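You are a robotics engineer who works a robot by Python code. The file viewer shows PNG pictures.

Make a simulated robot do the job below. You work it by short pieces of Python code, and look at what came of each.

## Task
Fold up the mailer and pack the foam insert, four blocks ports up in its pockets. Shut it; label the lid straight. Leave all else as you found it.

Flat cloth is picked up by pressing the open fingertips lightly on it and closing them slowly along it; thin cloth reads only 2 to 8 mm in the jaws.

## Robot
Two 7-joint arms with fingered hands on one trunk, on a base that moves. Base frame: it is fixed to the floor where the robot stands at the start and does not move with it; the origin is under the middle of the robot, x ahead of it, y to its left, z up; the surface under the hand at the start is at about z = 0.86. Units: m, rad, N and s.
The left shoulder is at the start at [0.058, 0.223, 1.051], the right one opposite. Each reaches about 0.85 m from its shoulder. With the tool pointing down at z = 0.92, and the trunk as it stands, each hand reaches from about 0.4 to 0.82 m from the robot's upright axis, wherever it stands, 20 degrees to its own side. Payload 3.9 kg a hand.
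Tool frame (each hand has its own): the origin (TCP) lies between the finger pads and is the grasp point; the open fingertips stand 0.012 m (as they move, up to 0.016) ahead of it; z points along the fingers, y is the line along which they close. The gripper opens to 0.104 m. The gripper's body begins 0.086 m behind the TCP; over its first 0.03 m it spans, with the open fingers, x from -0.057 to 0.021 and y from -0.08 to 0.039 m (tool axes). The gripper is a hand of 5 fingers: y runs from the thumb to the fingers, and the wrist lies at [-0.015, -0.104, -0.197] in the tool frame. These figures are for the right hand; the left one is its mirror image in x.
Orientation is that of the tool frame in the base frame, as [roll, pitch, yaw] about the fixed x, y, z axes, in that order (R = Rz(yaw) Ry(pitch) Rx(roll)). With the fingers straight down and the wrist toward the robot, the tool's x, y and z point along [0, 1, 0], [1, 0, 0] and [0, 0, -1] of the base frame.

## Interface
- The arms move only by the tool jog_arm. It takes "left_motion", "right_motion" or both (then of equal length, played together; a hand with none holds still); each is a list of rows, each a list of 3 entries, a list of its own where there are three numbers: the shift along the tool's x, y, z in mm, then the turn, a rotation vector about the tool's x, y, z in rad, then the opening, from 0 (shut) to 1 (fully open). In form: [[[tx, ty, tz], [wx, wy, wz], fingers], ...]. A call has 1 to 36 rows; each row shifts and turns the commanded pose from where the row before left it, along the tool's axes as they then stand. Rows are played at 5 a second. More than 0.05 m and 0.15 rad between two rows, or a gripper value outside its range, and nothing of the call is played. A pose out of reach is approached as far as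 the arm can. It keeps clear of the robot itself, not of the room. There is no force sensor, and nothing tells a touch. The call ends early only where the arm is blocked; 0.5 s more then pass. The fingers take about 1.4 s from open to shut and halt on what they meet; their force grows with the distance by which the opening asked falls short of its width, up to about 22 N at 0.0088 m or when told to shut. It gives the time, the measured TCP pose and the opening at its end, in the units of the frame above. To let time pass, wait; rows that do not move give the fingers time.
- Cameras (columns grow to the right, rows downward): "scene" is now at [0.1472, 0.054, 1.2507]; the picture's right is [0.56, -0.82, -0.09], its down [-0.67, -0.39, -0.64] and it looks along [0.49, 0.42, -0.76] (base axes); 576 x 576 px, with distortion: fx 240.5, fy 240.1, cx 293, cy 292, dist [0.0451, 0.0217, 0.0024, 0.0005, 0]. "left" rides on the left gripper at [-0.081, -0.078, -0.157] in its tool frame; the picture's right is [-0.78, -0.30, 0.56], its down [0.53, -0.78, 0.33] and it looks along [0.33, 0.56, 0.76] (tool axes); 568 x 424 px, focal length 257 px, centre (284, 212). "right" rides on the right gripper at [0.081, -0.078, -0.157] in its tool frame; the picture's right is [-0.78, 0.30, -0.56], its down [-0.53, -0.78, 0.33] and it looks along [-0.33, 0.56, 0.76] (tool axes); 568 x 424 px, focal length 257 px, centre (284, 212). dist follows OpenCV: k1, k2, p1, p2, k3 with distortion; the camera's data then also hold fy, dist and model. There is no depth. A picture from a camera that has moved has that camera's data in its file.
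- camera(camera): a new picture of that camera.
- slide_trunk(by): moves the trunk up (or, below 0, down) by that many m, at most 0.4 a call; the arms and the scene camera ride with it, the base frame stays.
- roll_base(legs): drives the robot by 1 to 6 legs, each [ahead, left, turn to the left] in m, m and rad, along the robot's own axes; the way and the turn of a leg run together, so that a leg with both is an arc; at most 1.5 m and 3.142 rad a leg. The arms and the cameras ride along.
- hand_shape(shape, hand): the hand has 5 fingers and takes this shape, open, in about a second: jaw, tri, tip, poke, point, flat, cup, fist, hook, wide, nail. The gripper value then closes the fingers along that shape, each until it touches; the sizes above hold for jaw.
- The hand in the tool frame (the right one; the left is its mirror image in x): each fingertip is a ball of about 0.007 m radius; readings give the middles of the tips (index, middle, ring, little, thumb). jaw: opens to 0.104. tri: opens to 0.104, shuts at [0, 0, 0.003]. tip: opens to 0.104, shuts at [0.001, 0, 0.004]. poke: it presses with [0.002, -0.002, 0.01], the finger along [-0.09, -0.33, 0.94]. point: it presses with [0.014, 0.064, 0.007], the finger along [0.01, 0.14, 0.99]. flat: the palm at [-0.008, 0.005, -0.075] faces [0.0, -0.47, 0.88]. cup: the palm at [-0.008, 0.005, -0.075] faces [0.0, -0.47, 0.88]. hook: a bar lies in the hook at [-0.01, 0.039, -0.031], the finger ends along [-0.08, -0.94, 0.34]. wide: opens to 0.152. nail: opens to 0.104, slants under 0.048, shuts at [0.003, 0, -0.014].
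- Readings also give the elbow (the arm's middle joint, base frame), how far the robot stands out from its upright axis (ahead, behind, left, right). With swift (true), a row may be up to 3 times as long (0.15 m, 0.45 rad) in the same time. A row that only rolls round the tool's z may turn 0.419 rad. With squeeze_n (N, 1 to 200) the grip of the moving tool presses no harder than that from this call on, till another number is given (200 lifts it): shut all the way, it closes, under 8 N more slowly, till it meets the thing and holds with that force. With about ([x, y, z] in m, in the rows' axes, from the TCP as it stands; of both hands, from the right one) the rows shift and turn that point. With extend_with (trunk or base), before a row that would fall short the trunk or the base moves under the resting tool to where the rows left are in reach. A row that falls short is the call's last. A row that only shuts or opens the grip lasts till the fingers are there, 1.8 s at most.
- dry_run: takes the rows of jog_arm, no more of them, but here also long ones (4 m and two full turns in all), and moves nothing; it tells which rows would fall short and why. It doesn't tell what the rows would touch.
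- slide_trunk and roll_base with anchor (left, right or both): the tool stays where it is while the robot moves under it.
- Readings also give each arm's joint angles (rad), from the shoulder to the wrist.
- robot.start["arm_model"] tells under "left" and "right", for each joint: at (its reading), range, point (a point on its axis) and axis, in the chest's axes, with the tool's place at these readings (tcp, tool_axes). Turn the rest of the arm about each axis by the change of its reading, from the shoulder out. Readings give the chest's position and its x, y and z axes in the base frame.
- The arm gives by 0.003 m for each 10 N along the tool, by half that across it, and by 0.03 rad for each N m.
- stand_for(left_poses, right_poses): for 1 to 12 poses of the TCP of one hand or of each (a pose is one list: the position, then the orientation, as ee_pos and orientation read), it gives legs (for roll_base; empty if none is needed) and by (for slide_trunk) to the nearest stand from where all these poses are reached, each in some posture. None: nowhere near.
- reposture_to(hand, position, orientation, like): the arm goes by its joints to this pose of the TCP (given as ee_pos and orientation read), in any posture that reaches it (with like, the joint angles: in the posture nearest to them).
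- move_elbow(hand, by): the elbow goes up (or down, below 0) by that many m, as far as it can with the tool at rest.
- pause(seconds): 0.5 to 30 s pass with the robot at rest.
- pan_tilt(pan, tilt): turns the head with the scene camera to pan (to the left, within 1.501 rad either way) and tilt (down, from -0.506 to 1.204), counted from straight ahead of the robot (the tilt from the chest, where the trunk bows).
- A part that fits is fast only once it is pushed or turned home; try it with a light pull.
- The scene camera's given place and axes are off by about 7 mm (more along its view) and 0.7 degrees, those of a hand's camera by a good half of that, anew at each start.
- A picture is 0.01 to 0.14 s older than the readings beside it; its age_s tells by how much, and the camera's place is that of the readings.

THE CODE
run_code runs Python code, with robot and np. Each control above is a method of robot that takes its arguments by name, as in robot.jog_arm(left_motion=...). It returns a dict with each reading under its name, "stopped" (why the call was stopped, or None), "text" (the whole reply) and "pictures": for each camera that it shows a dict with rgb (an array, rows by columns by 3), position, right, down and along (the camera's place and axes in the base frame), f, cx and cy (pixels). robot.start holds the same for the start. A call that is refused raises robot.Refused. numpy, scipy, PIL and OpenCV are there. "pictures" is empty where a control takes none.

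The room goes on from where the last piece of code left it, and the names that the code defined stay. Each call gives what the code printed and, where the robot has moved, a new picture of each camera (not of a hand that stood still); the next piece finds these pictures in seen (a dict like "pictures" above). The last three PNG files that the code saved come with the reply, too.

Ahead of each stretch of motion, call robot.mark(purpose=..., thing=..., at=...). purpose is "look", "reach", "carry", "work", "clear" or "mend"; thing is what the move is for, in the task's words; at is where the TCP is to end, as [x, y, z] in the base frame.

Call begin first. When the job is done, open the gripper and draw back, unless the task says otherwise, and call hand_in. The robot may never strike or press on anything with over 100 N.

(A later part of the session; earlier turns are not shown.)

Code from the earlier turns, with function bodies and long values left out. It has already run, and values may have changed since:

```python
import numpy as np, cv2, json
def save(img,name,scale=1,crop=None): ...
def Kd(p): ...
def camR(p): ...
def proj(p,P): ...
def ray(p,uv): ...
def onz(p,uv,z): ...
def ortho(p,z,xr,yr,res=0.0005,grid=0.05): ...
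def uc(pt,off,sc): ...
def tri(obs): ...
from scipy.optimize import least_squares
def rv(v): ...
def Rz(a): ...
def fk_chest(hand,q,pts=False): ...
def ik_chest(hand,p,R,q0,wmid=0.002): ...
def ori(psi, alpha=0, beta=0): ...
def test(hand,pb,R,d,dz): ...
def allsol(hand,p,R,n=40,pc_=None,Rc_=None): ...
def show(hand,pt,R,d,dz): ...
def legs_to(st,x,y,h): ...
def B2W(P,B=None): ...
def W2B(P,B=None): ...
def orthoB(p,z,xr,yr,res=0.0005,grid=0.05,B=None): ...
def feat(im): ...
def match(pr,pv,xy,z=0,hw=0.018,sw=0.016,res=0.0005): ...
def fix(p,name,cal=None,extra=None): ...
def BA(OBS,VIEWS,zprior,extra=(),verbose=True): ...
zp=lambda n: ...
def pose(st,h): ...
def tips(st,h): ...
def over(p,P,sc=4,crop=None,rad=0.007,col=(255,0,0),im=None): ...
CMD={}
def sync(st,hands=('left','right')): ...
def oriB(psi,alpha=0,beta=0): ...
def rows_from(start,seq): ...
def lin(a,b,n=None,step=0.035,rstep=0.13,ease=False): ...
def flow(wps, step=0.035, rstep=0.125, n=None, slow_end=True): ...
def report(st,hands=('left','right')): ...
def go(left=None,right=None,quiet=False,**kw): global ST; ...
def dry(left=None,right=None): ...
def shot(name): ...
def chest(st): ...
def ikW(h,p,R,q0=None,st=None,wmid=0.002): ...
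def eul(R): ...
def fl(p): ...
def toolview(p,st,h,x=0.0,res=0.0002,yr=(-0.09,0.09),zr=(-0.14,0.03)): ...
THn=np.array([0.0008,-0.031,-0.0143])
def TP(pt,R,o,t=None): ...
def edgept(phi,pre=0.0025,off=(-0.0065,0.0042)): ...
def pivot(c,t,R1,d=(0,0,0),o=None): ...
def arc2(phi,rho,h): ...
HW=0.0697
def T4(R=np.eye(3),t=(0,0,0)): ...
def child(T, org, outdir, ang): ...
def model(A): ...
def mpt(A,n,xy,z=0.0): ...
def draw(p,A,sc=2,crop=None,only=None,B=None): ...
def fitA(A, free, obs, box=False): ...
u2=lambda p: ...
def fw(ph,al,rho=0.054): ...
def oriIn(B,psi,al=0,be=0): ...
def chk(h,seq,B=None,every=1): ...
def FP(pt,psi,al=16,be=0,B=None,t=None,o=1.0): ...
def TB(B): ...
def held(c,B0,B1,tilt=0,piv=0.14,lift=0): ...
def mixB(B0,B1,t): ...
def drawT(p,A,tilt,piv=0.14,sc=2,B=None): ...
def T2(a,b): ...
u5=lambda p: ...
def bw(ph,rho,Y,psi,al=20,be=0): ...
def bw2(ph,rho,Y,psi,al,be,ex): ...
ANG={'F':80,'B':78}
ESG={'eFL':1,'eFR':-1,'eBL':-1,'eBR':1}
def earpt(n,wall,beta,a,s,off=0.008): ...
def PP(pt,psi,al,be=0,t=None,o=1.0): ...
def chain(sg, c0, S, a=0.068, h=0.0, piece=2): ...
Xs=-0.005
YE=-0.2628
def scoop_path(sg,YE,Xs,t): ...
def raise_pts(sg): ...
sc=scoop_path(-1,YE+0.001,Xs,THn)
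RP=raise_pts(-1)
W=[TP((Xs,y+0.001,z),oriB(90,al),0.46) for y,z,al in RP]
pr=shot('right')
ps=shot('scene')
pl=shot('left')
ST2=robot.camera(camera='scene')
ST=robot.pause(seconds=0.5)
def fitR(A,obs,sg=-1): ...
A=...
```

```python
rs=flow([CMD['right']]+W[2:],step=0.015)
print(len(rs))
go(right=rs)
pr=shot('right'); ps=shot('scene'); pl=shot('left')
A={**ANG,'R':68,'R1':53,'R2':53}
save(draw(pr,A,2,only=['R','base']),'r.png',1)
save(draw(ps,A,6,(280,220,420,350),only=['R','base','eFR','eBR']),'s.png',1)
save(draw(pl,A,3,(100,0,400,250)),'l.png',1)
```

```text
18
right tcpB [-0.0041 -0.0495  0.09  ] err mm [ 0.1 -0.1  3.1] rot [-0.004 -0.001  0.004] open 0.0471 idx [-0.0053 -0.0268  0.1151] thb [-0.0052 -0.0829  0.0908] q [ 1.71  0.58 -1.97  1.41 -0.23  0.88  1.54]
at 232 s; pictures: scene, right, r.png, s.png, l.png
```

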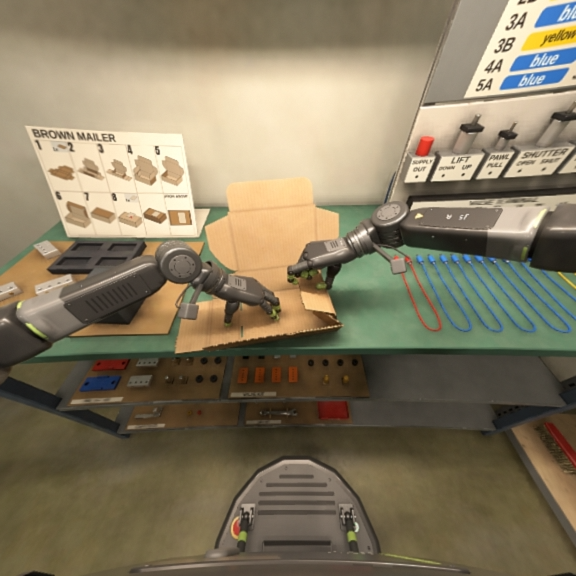

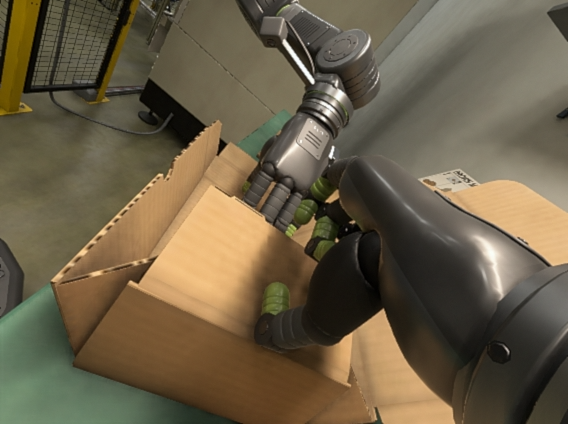

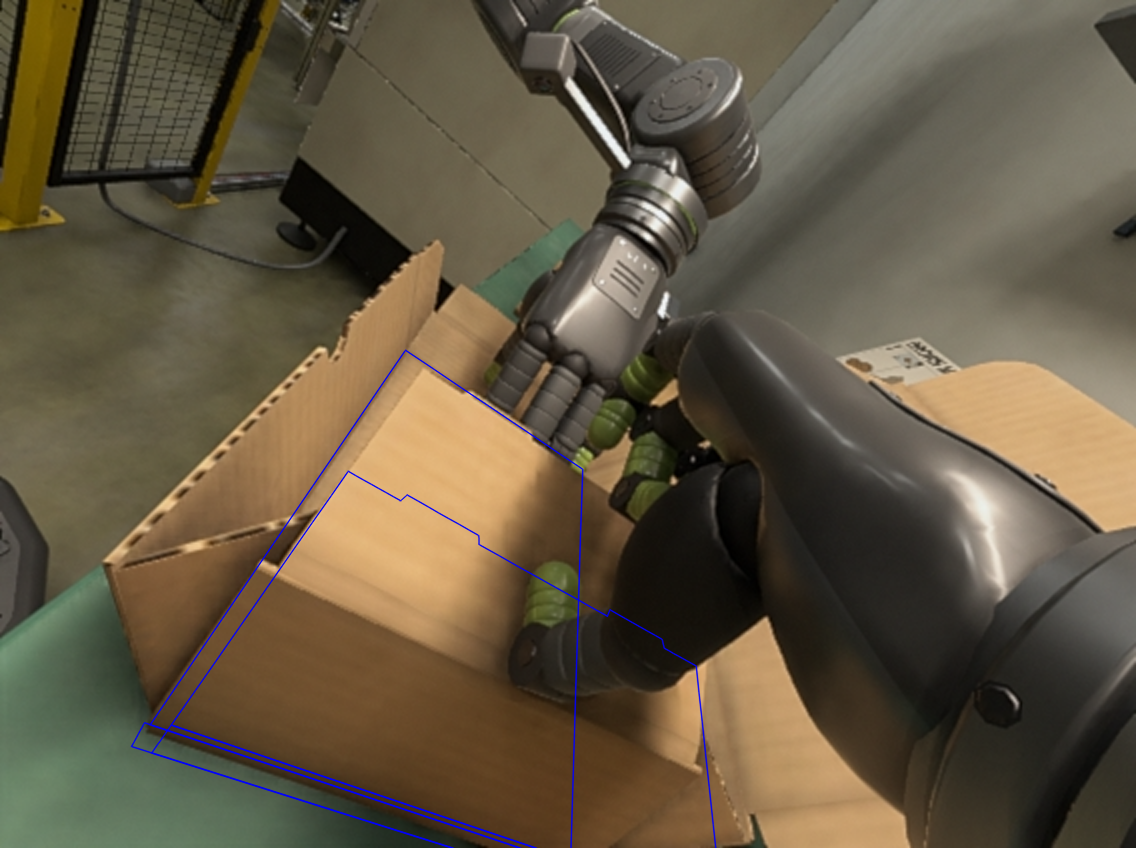

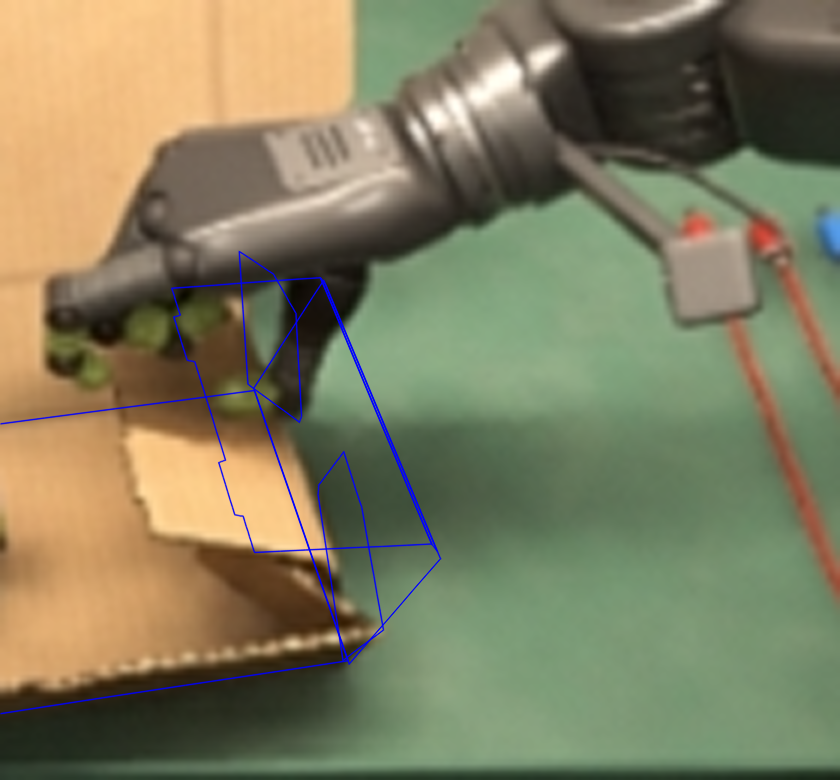

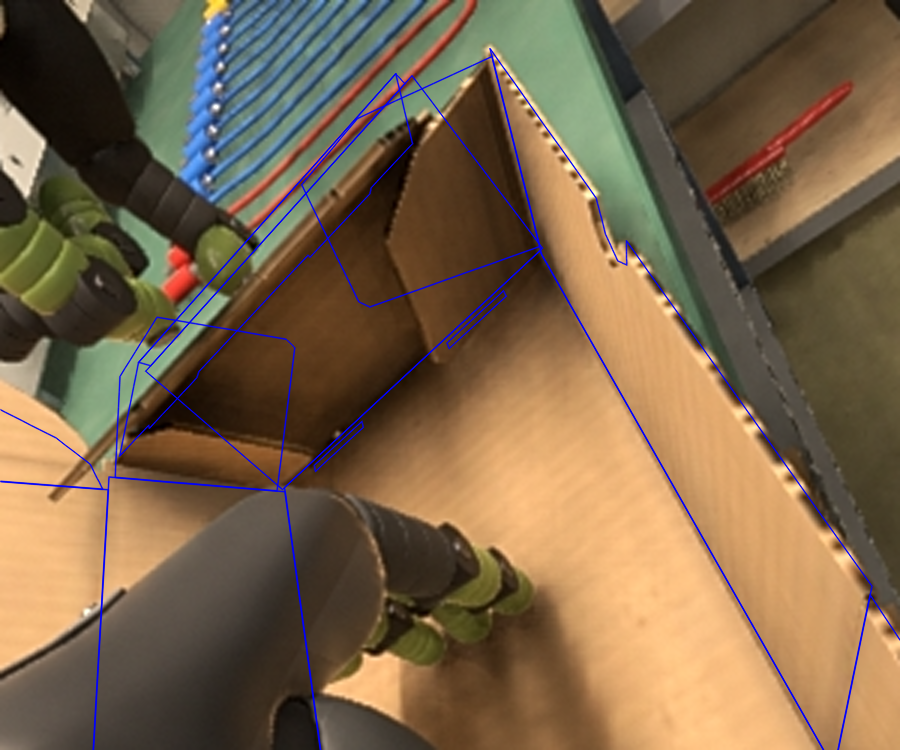

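```python
A=fitR({**ANG,'R':95,'R1':36,'R2':36},[(pr,'R',(0.0705,-0.078),0.0,u2((260,563))),(pr,'R2',(0.068,-0.072),0.0,u2((421,370))),(pr,'R',(0.0705,0.078),0.0,u2((700,770))),(pl,'R2',(0.068,0.072),0.0,uc((52,497),(100,0),3))])
A,_=fitA({**A,'eFR':115,'eBR':120},['F','eFR','B','eBR'],[(pl,'eFR',(0.073,ESG['eFR']*0.052),uc((387,243),(100,0),3)),(pl,'eFR',(0.0715,ESG['eFR']*0.005),uc((436,360),(100,0),3)),(pl,'F',(HW,0.115),uc((490,50),(100,0),3)),(pl,'eBR',(0.0715,ESG['eBR']*0.005),uc((312,452),(100,0),3)),(pl,'B',(HW,-0.115),uc((107,474),(100,0),3))])
save(draw(pr,A,2,only=['R','base','e','F','B']),'r.png',1)
save(pl['rgb'],'l2.png',5,(100,0,300,190))
save(draw(pl,A,5,(100,0,300,190)),'l.png',1)
```

```text
c0,S [100.6  59.6] res [-1.2 -0.4 -1.6 -2.5  2.2  0.   0.2  0.9]
fit {'F': np.float64(66.6), 'eFR': np.float64(133.8), 'B': np.float64(61.3), 'eBR': np.float64(127.5)} res [-1.2 -1.1  1.1  1.7  0.3 -0.8 -1.4 -0.   0.5 -1.7]
at 232 s; pictures: r.png, l2.png, l.png
```

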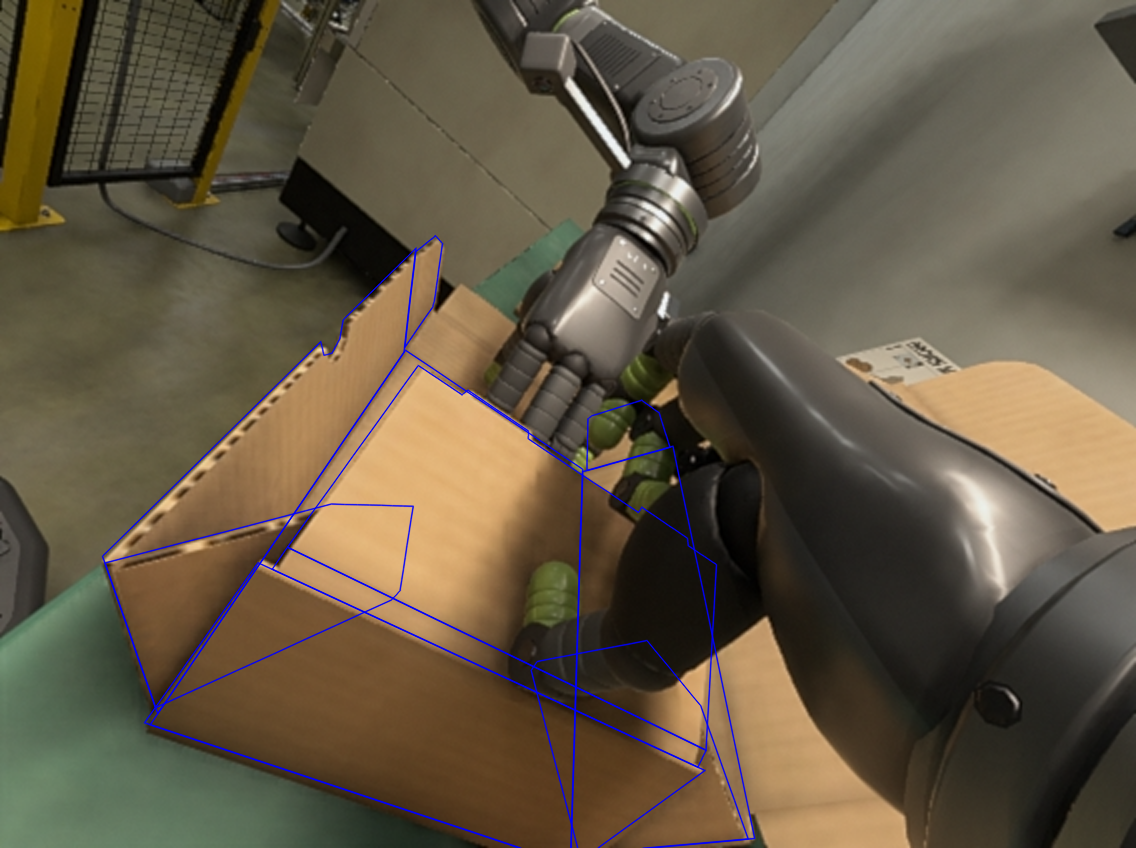

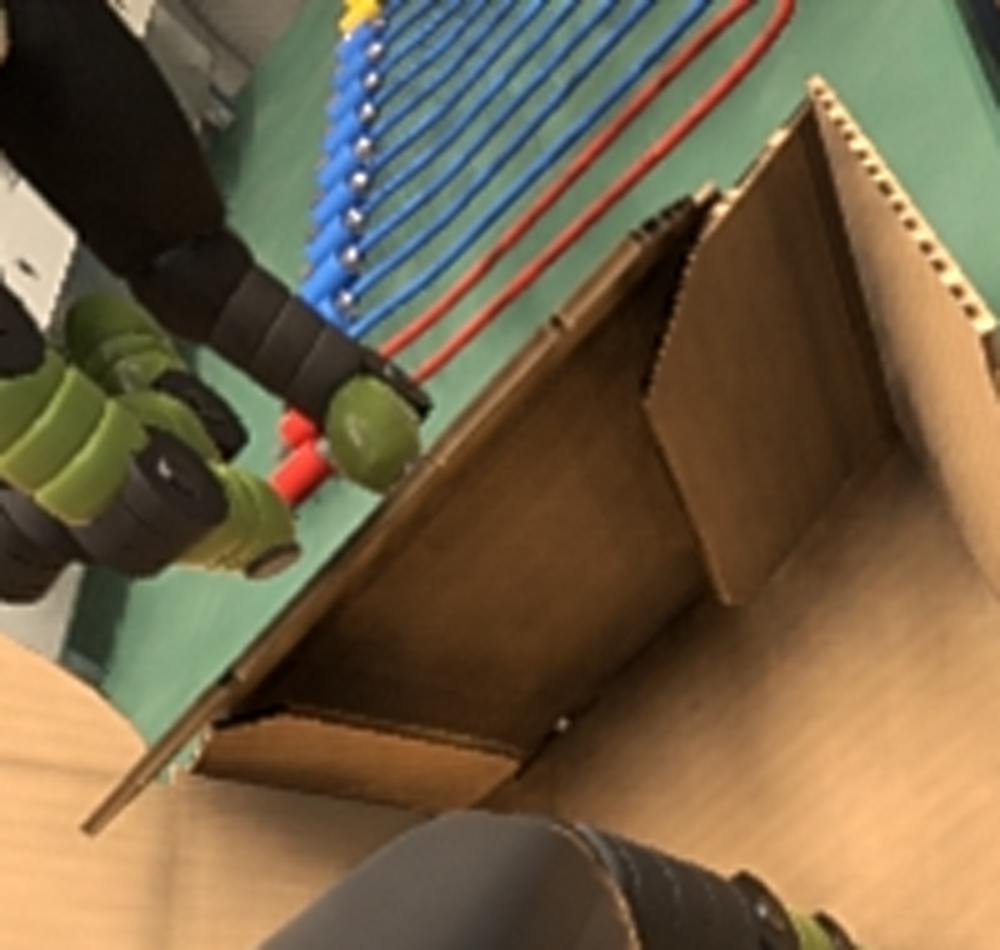

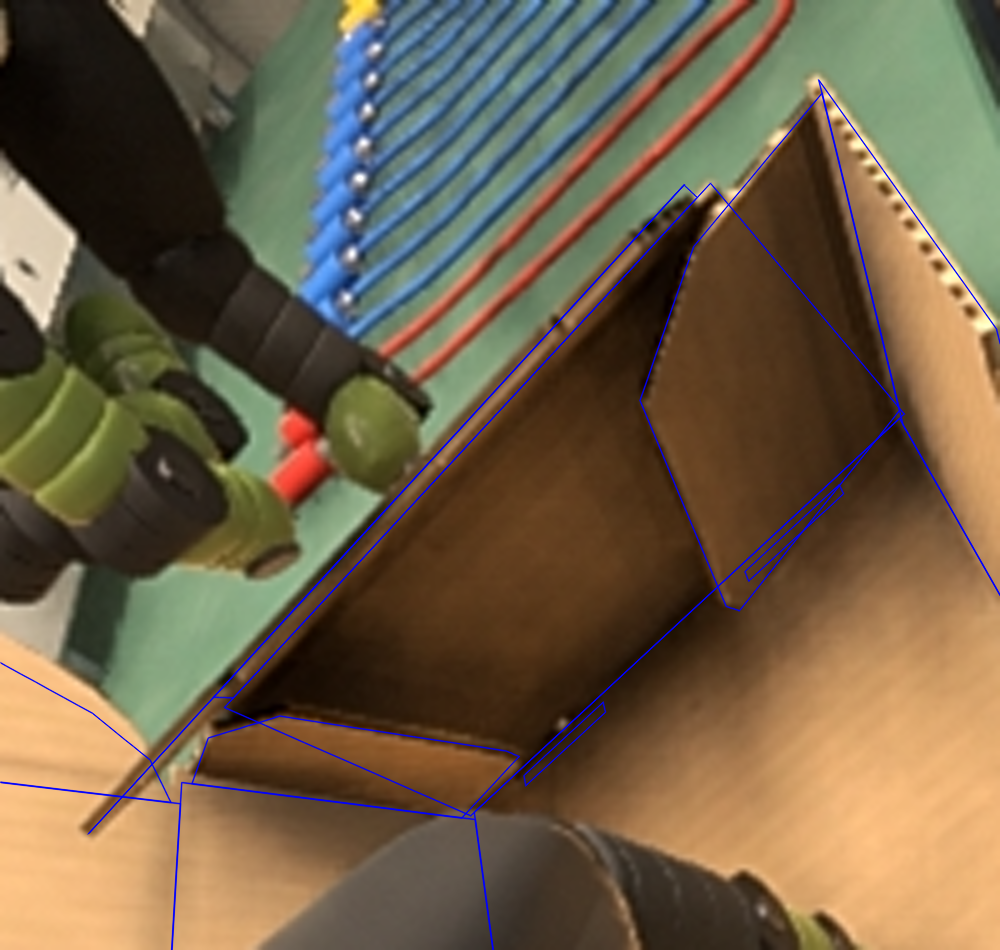

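```python
A_prebreak=A
wp=[CMD['right'],TP((-0.004,-0.090,0.125),oriB(90,20),0.46),TP((0.002,-0.102,0.156),oriB(90,12),0.46),TP((0.01,-0.116,0.173),oriB(90,4),0.46)]
seq=flow(wp,step=0.02)
robot.mark(purpose='clear',thing='right side wall of the mailer',at=list(map(float,seq[-1][0])))
go(right=seq)
pr=shot('right'); ps=shot('scene'); pl=shot('left')
A={**ANG,'F':67,'B':61,'R':55,'R1':14,'R2':14}
save(draw(pr,A,2,only=['R','base','eFR','eBR']),'r.png',1)
save(draw(ps,A,6,(280,220,420,350),only=['R','base','eFR','eBR']),'s.png',1)
save(draw(pl,A,4,(100,0,330,190)),'l.png',1)
```

```text
right tcpB [ 0.0119 -0.0848  0.1594] err mm [ 1.1 -0.7 -1.5] rot [-0.     0.001  0.003] open 0.0477 idx [ 0.0108 -0.0547  0.1748] thb [ 0.0104 -0.1176  0.1704] q [ 2.08  0.45 -2.18  1.36 -0.35  1.01  1.82]
at 234 s; pictures: scene, right, r.png, s.png, l.png
```

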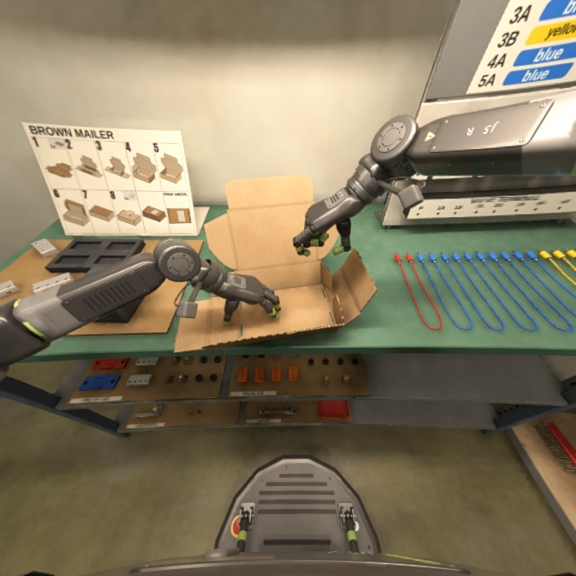

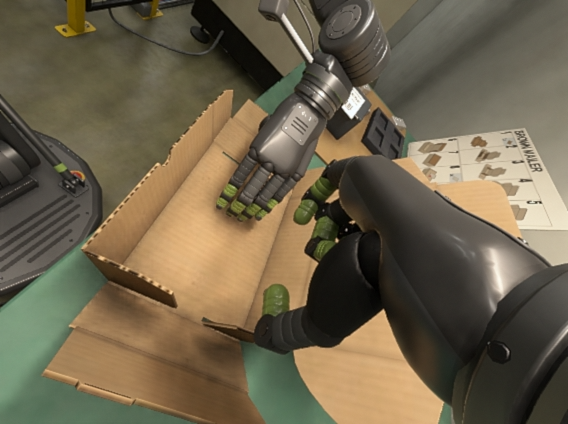

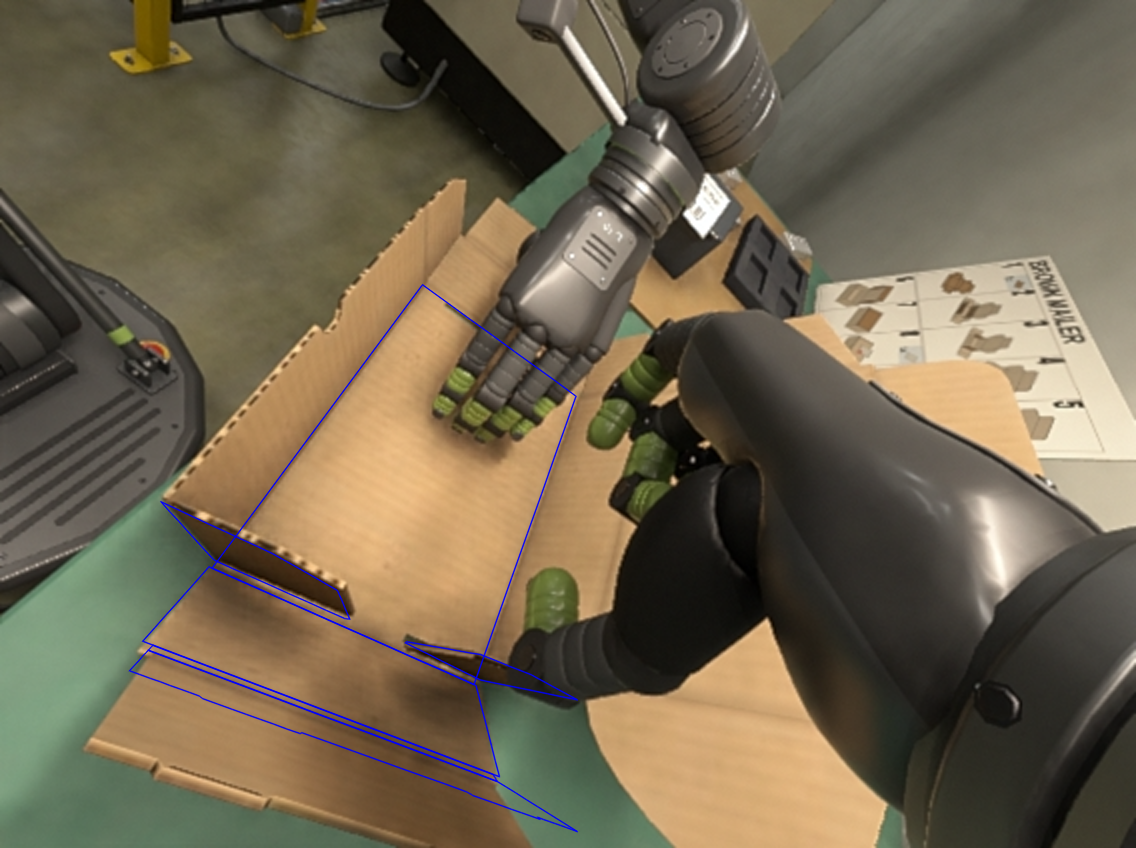

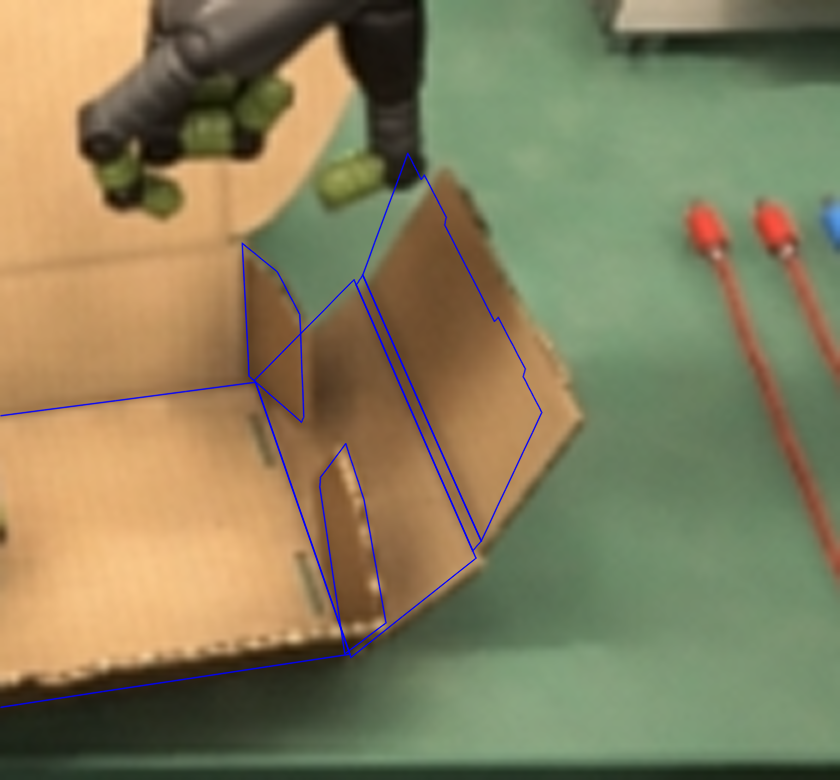

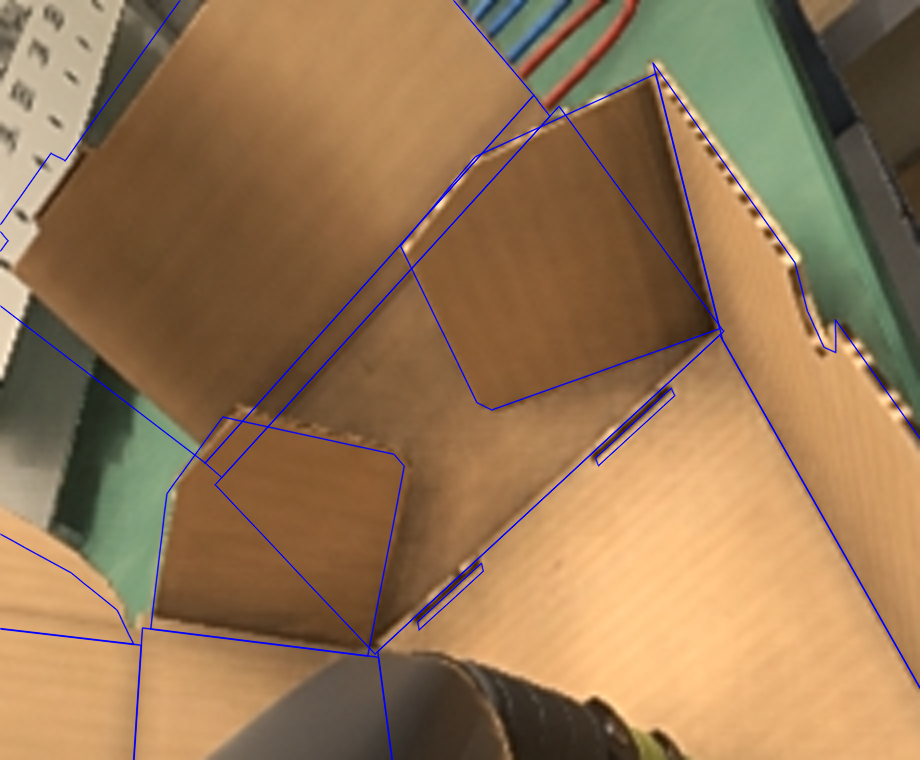

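```python
A=fitR(A,[(pr,'R',(0.0705,-0.078),0.0,u2((137,652))),(pr,'R2',(0.068,-0.072),0.0,u2((86,747))),(pl,'R2',(0.068,0.072),0.0,uc((14,268),(100,0),4)),(ps,'R2',(0.068,-0.072),0.0,uc((583,415),(280,220),6)),(ps,'R2',(0.068,0.072),0.0,uc((446,168),(280,220),6))])
A,_=fitA(A,['F','eFR','B','eBR'],[(pl,'eFR',(0.073,ESG['eFR']*0.052),uc((403,250),(100,0),4)),(pl,'eFR',(0.0715,ESG['eFR']*0.005),uc((485,407),(100,0),4)),(pl,'F',(HW,0.115),uc((654,66),(100,0),4)),(pl,'eBR',(0.0715,ESG['eBR']*0.005),uc((408,455),(100,0),4)),(pl,'eBR',(0.073,ESG['eBR']*0.052),uc((240,408),(100,0),4)),(pl,'B',(HW,-0.115),uc((143,618),(100,0),4)),
 (pr,'eFR',(0.073,ESG['eFR']*0.052),u2((345,584))),(pr,'eBR',(0.073,ESG['eBR']*0.052),u2((408,637)))])
ANG=A
for n in ['eFR','eBR']:
    print(n,[mpt(A,n,(a,ESG[n]*s)) for a,s in[(0.073,0.052),(0.047,0.0645),(0.064,0.045)]])
print(mpt(A,'R2',(0.068,0)),mpt(A,'R2',(0,0)))
```

```text
c0,S [51.2 21.7] res [-1.2 -0.1 -4.5 -2.6 -2.5  1.7 -0.1  0.3 -0.5 -1.5]
fit {'F': np.float64(67.1), 'eFR': np.float64(88.4), 'B': np.float64(71.8), 'eBR': np.float64(83.4)} res [-0.6  0.4  0.1  1.4 -0.5 -0.8  8.9  2.7 10.7 -3.   1.1 -5.9 -1.7 -0.3 17.   6.8]
eFR [array([-0.0295, -0.1171,  0.0785]), array([-0.0583, -0.1163,  0.0799]), array([-0.0351, -0.1168,  0.0685])]
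eBR [array([ 0.0239, -0.1234,  0.0743]), array([ 0.0523, -0.1204,  0.0781]), array([ 0.0302, -0.1224,  0.0648])]
[ 0.     -0.1849  0.1275] [ 0.     -0.165   0.0625]
at 234 s; pictures: none, as the robot has not moved
```

```python
A,_=fitA({**A,'B':61},['F','eFR','B','eBR'],[(pl,'eFR',(0.073,ESG['eFR']*0.052),uc((403,250),(100,0),4)),(pl,'eFR',(0.0715,ESG['eFR']*0.005),uc((485,407),(100,0),4)),(pl,'F',(HW,0.115),uc((654,66),(100,0),4)),(pl,'eBR',(0.0715,ESG['eBR']*0.005),uc((408,455),(100,0),4)),(pl,'eBR',(0.073,ESG['eBR']*0.052),uc((240,408),(100,0),4)),(pl,'B',(HW,-0.115),uc((143,618),(100,0),4)),
 (pr,'eFR',(0.073,ESG['eFR']*0.052),u2((345,584))),(pr,'eBR',(0.0715,ESG['eBR']*0.005),u2((408,637)))])
ANG=A
for n in ['eFR','eBR']:
    print(n,[mpt(A,n,(a,ESG[n]*s)) for a,s in[(0.073,0.052),(0.047,0.0645),(0.064,0.045)]])
save(draw(pr,A,4,(20,220,320,424),only=['R','base','eFR','eBR']),'r.png',1)
print(robot.start['arm_model']['right']['joints'] if 'joints' in robot.start['arm_model']['right'] else robot.start['arm_model']['right'])
```

```text
fit {'F': np.float64(67.1), 'eFR': np.float64(88.4), 'B': np.float64(63.1), 'eBR': np.float64(87.1)} res [-0.6  0.4  0.1  1.4 -0.5 -0.8  0.4  2.3 -1.5  1.8 -0.2  0.8 -1.7 -0.3 -2.9  0.5]
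eFR [array([-0.0295, -0.1171,  0.0785]), array([-0.0583, -0.1163,  0.0799]), array([-0.0351, -0.1168,  0.0685])]
eBR [array([ 0.035 , -0.1187,  0.0815]), array([ 0.0638, -0.1174,  0.081 ]), array([ 0.0398, -0.1182,  0.0712])]
{'at': [1.87221, 0.28763, -1.24128, 2.01027, -1.96332, 1.91271, -1.56975], 'range': [[-1.15192, 2.96706], [-0.40143, 2.56563], [-2.56563, 2.56563], [0.03491, 2.51327], [-2.86234, 2.86234], [-2.00713, 2.00713], [-3.00197, 3.00197]], 'point': [[0.0389, -0.1558, 0.0002], [0.0389, -0.2253, 0.0], [0.1289, -0.2532, 0.028], [0.342, -0.3002, 0.1012], [0.3362, -0.2065, 0.1322], [0.2858, -0.013, 0.1799], [0.3258, -0.0128, 0.1422]], 'axis': [[0.0004, -1.0, -0.0021], [0.2979, 0.0021, -0.9546], [0.9155, -0.284, 0.285], [-0.3694, -0.3122, 0.8753], [-0.2451, 0.9413, 0.2323], [-0.6869, 0.0005, -0.7268], [0.7268, 0.0026, -0.6869]], 'slides': [False, False, False, False, False, False, False], 'tcp': [0.4218, 0.0026, 0.003], 'tool_axes': [[-0.0007, 1.0, 0.003], [0.9859, 0.0002, 0.167], [0.167, 0.0031, -0.9859]]}
at 234 s; pictures: r.png
```

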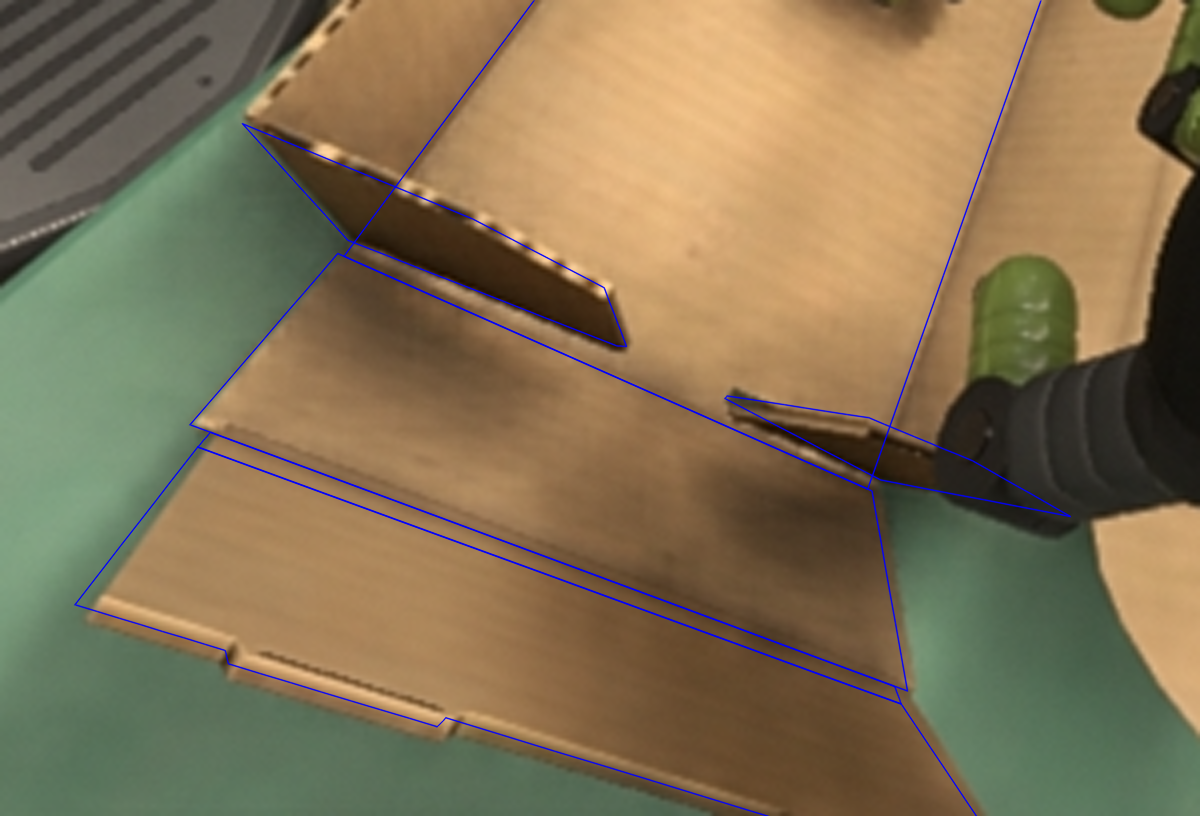

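```python
def earpose(n,phi,be,o,Y=-0.116,al=-10,a=0.062,s=0.044):
    p=mpt({n[1]:phi,n:90},n,(a,ESG[n]*s)); p[1]=Y
    return [B2W(p),oriB(90,al,be),o]
b0=earpose('eBR',63,5,0.2,-0.1175)
up=[b0[0]+[0,0,0.03],b0[1],0.2]
s1=flow([CMD['right'][:2]+[0.2],[B2W((0.03,-0.112,0.125)),oriB(90,-6,3),0.2],up,b0],n=7)
s2=[b0[:2]+[0.0]]
s3=[earpose('eBR',ph,5-(ph-63),0.0,-0.1165) for ph in (69,75,81,86,90,92)]
f0=earpose('eFR',67,-20,0.2,-0.116)
s4=[s3[-1][:2]+[0.2]]+lin(s3[-1][:2]+[0.2],f0,n=3,ease=True)
s5=[f0[:2]+[0.0]]+[earpose('eFR',ph,-20+(ph-67),0.0,-0.1135) for ph in (73,79,85,89,92)]
dry(right=s1+s2+s3+s4+s5); chk('right',s1+s2+s3+s4+s5,every=4)
```

```text
every row is in reach
right fingertips at the last pose, as now bent (base frame): [[0.486, -0.168, 0.91], [0.509, -0.189, 0.949], [0.525, -0.184, 0.956], [0.536, -0.179, 0.962], [0.511, -0.225, 0.922]]
0 [ 1.75  0.53 -1.61  1.32 -0.91  1.24  2.12] e0.0000 el [-0.23 -0.38  0.33] wr [-0.   -0.17  0.35]
4 [ 1.68  0.38 -1.67  1.09 -1.04  1.37  2.07] e0.0000 el [-0.21 -0.33  0.31] wr [ 0.04 -0.15  0.3 ]
8 [ 1.61  0.47 -1.61  1.27 -1.18  1.24  2.13] e0.0000 el [-0.22 -0.36  0.29] wr [ 0.01 -0.16  0.28]
12 [ 1.33  0.68 -1.33  1.74 -1.74  1.07  2.33] e0.0000 el [-0.26 -0.42  0.22] wr [-0.09 -0.17  0.25]
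16 [ 1.33  0.75 -1.3   1.9  -1.74  1.12  2.43] e0.0000 el [-0.28 -0.44  0.23] wr [-0.12 -0.18  0.27]
20 [ 1.55  0.66 -1.55  1.7  -1.41  1.11  2.35] e0.0000 el [-0.25 -0.41  0.28] wr [-0.08 -0.17  0.27]
23 [ 1.59  0.52 -1.65  1.4  -1.15  1.24  2.21] e0.0000 el [-0.23 -0.37  0.29] wr [-0.02 -0.16  0.25]
at 237 s; pictures: scene
```

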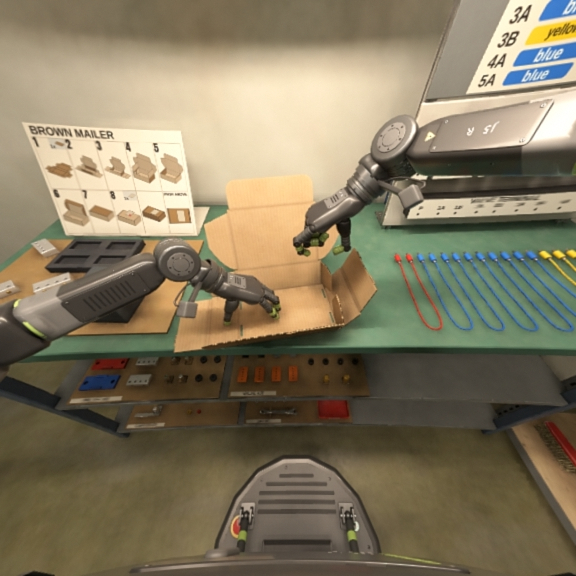

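```python
robot.mark(purpose='reach',thing='back right ear of the mailer',at=list(map(float,b0[0])))
ST=robot.hand_shape(shape='jaw',hand='right'); CMD['right'][2]=1.0
ok=go(right=s1)
pr0=shot('right'); save(pr0['rgb'],'r0.png',1)
if ok and abs(W2B(pose(ST,'right')[0])[2]-W2B(b0[0])[2])<0.003:
    robot.mark(purpose='work',thing='back wall of the mailer',at=list(map(float,s3[-1][0])))
    go(right=s2+s3,squeeze_n=8)
pr=shot('right'); ps=shot('scene'); pl=shot('left')
A={**ANG,'B':92,'eBR':90}
save(toolview(pr,ST,'right',0.0),'r.png',1)
save(draw(pl,A,3,(0,0,330,260)),'l.png',1)
```

```text
right tcpB [ 0.0437 -0.1175  0.0687] err mm [ 2.4 -0.  -0.9] rot [ 0.002 -0.003 -0.003] open 0.0211 idx [ 0.0368 -0.1016  0.0622] thb [ 0.0436 -0.1346  0.0694] q [ 1.9   0.3  -2.19  1.09 -0.56  1.14  1.86]
right tcpB [ 0.014  -0.1144  0.0456] err mm [1.  2.1 1.6] rot [ 0.001 -0.007  0.006] open 0.0008 idx [ 0.01   -0.11    0.0397] thb [ 0.0153 -0.1233  0.0447] q [ 2.07  0.52 -2.35  1.78 -1.16  0.37  2.22]
at 244 s; pictures: scene, right, r0.png, r.png, l.png
```

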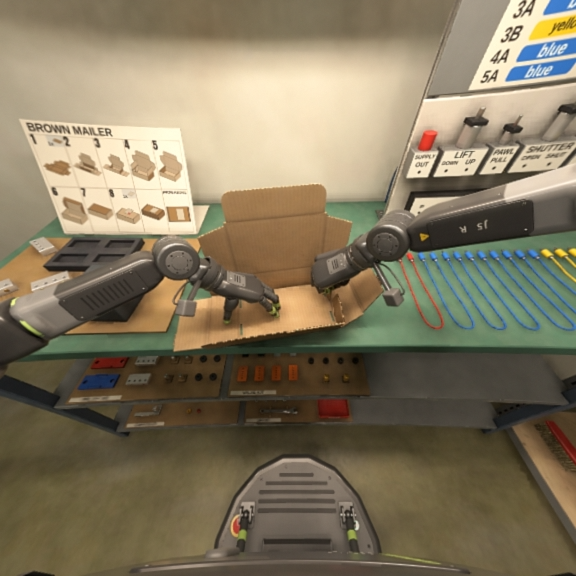

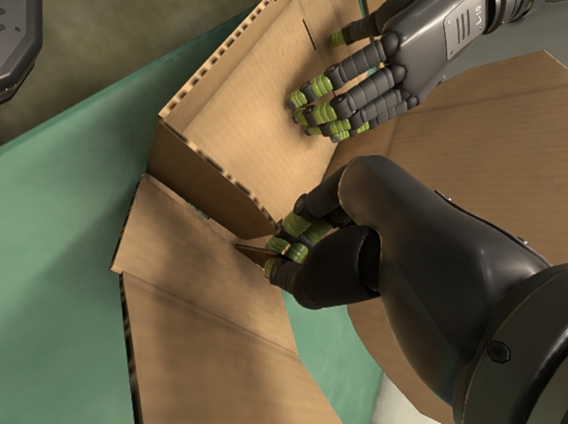

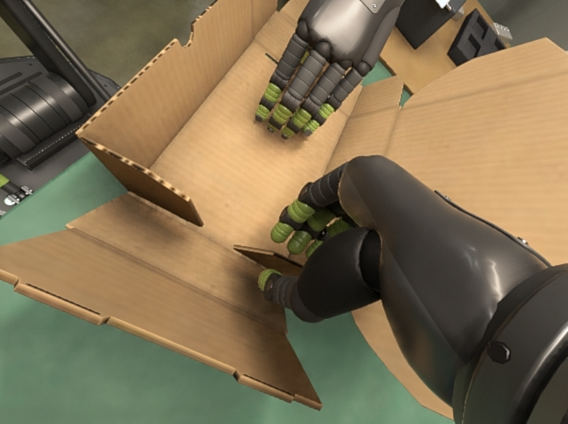

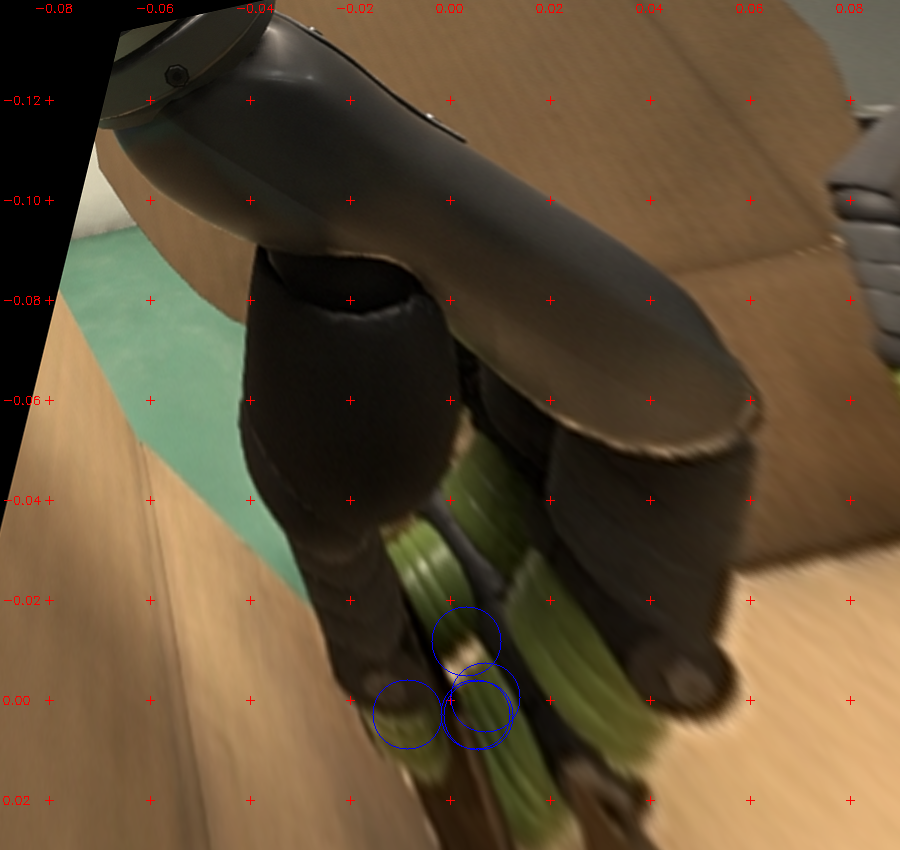

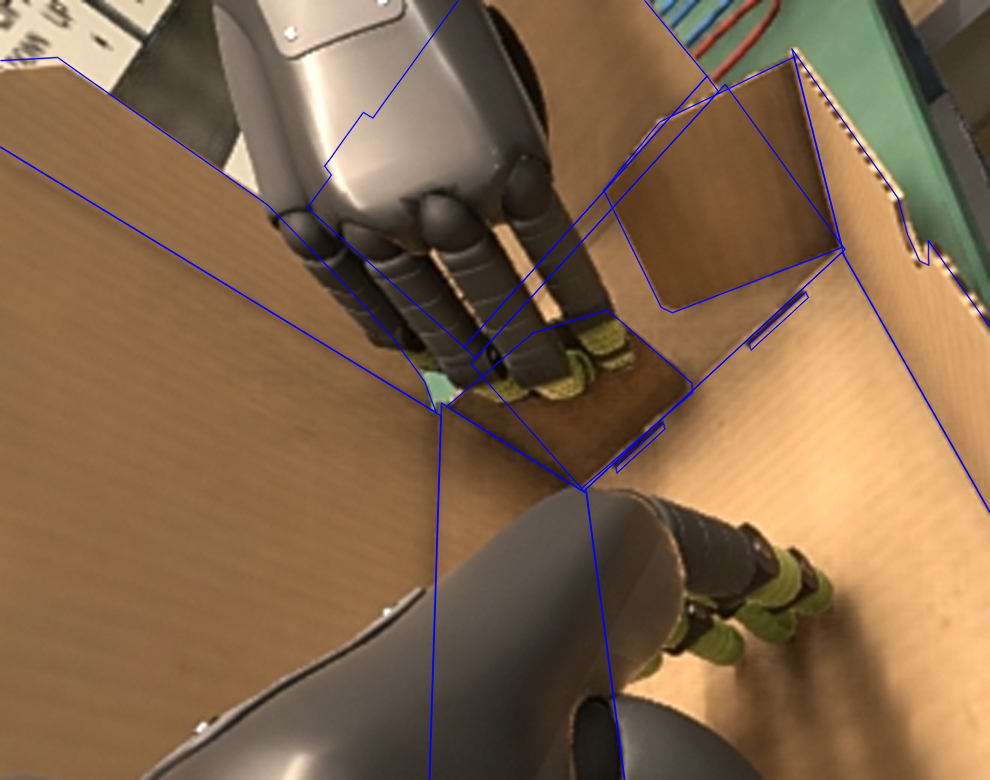

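```python
ST=robot.pause(seconds=10)
robot.mark(purpose='reach',thing='front right ear of the mailer',at=list(map(float,f0[0])))
ok=go(right=s4)
pl=shot('left'); pr=shot('right')
save(draw(pl,{**ANG,'B':80,'eBR':88},3,(0,0,330,260)),'l.png',1)
save(draw(pr,{**ANG,'B':80,'eBR':88},2,only=['R','base','eFR','eBR','F']),'r.png',1)
```

```text
right tcpB [-0.0365 -0.1164  0.0662] err mm [ 0.1 -0.4 -0.7] rot [0.003 0.001 0.001] open 0.0205 idx [-0.04   -0.0991  0.0574] thb [-0.0365 -0.1349  0.0667] q [ 2.09  0.64 -2.25  1.94 -1.29  0.51  2.4 ]
at 259 s; pictures: scene, right, l.png, r.png
```

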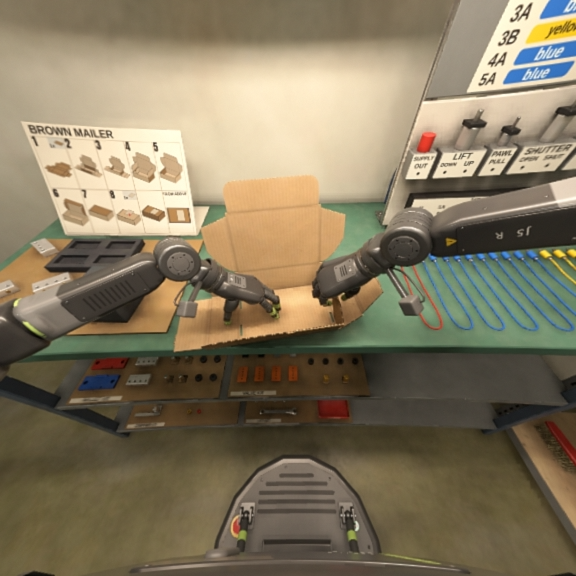

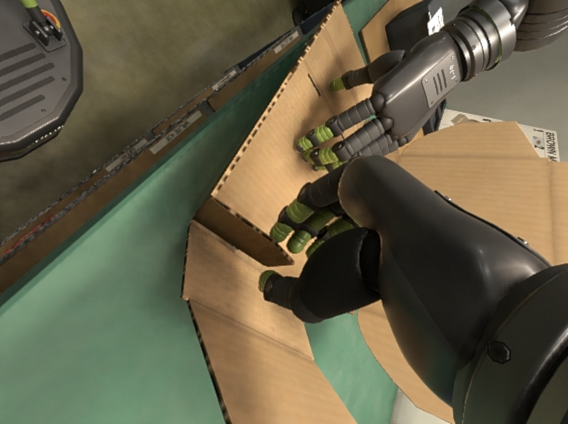

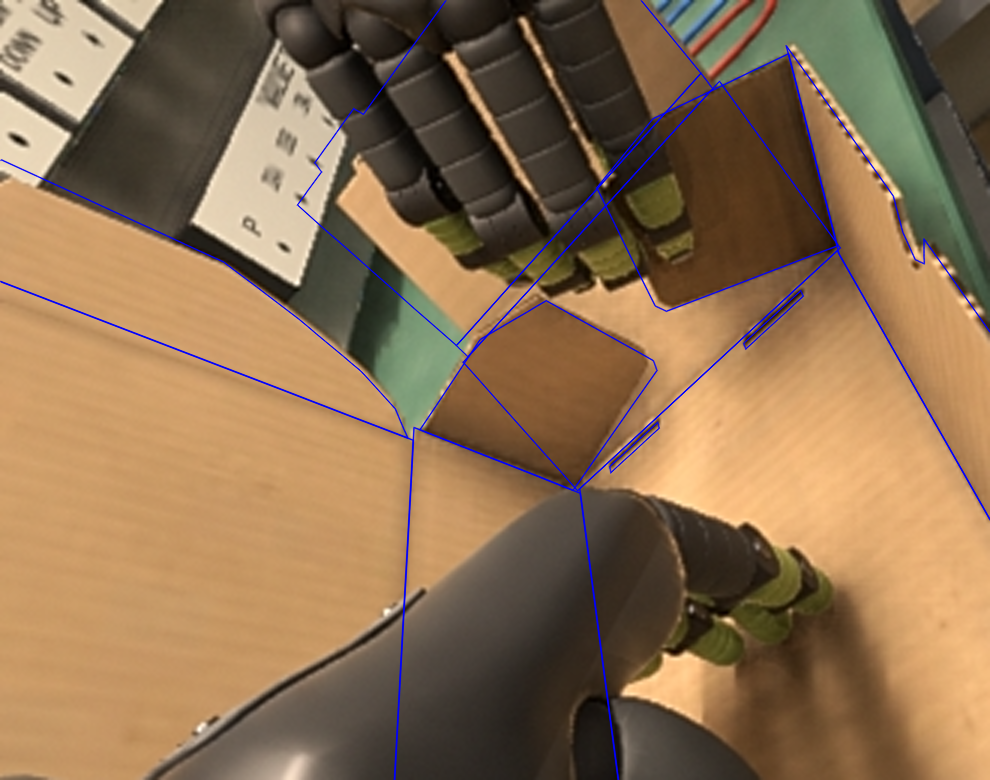

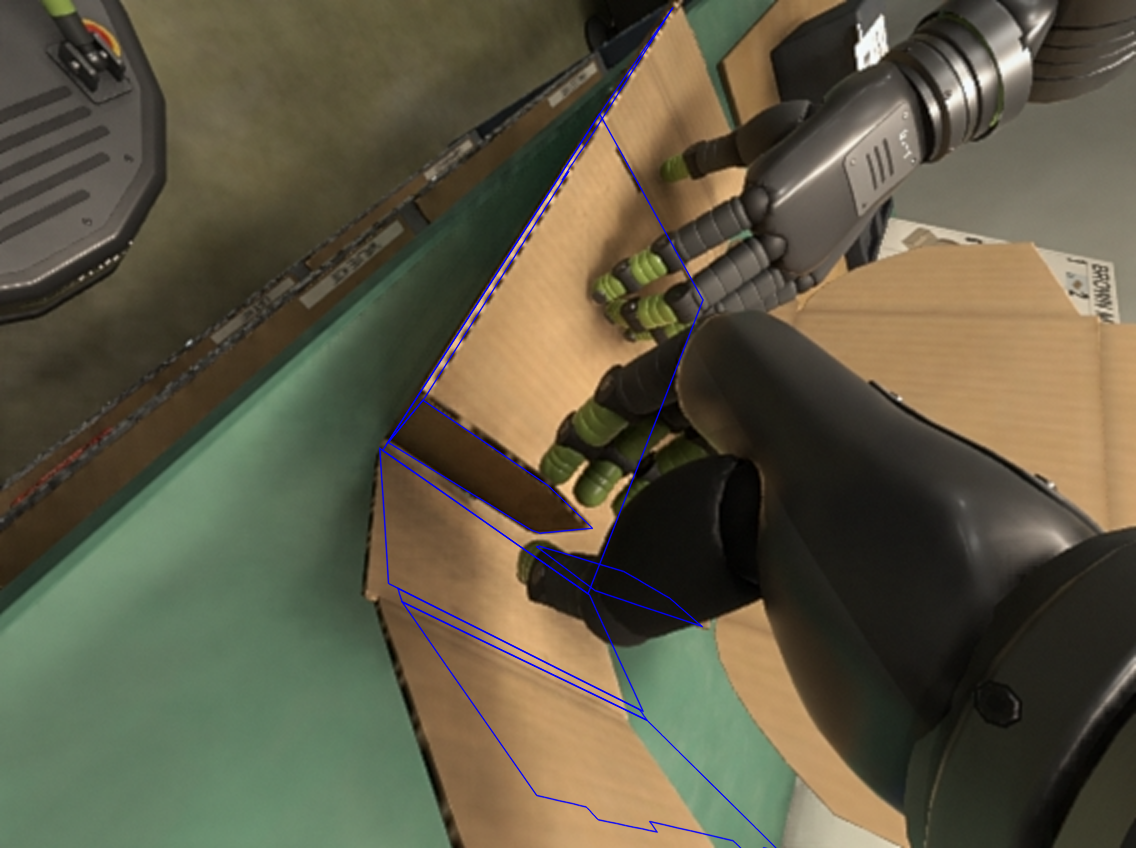

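```python
robot.mark(purpose='work',thing='front wall of the mailer',at=list(map(float,s5[-1][0])))
go(right=s5,squeeze_n=8)
ST=robot.pause(seconds=10)
pl=shot('left'); pr=shot('right')
save(draw(pl,{**ANG,'B':78,'eBR':88,'F':92,'eFR':92,'R':42},3,(0,0,330,260)),'l.png',1)
save(draw(pr,{**ANG,'B':78,'eBR':88,'F':92,'eFR':92,'R':42},2,only=['R','base','eFR','eBR','F']),'r.png',1)
```

```text
right tcpB [-0.013  -0.1135  0.0437] err mm [ 0.  -0.  -0.3] rot [ 0.002  0.003 -0.001] open 0.0 idx [-0.0191 -0.1088  0.0392] thb [-0.0145 -0.1231  0.0427] q [ 1.84  0.47 -2.05  1.4  -0.82  1.04  2.06]
at 272 s; pictures: scene, right, l.png, r.png
```

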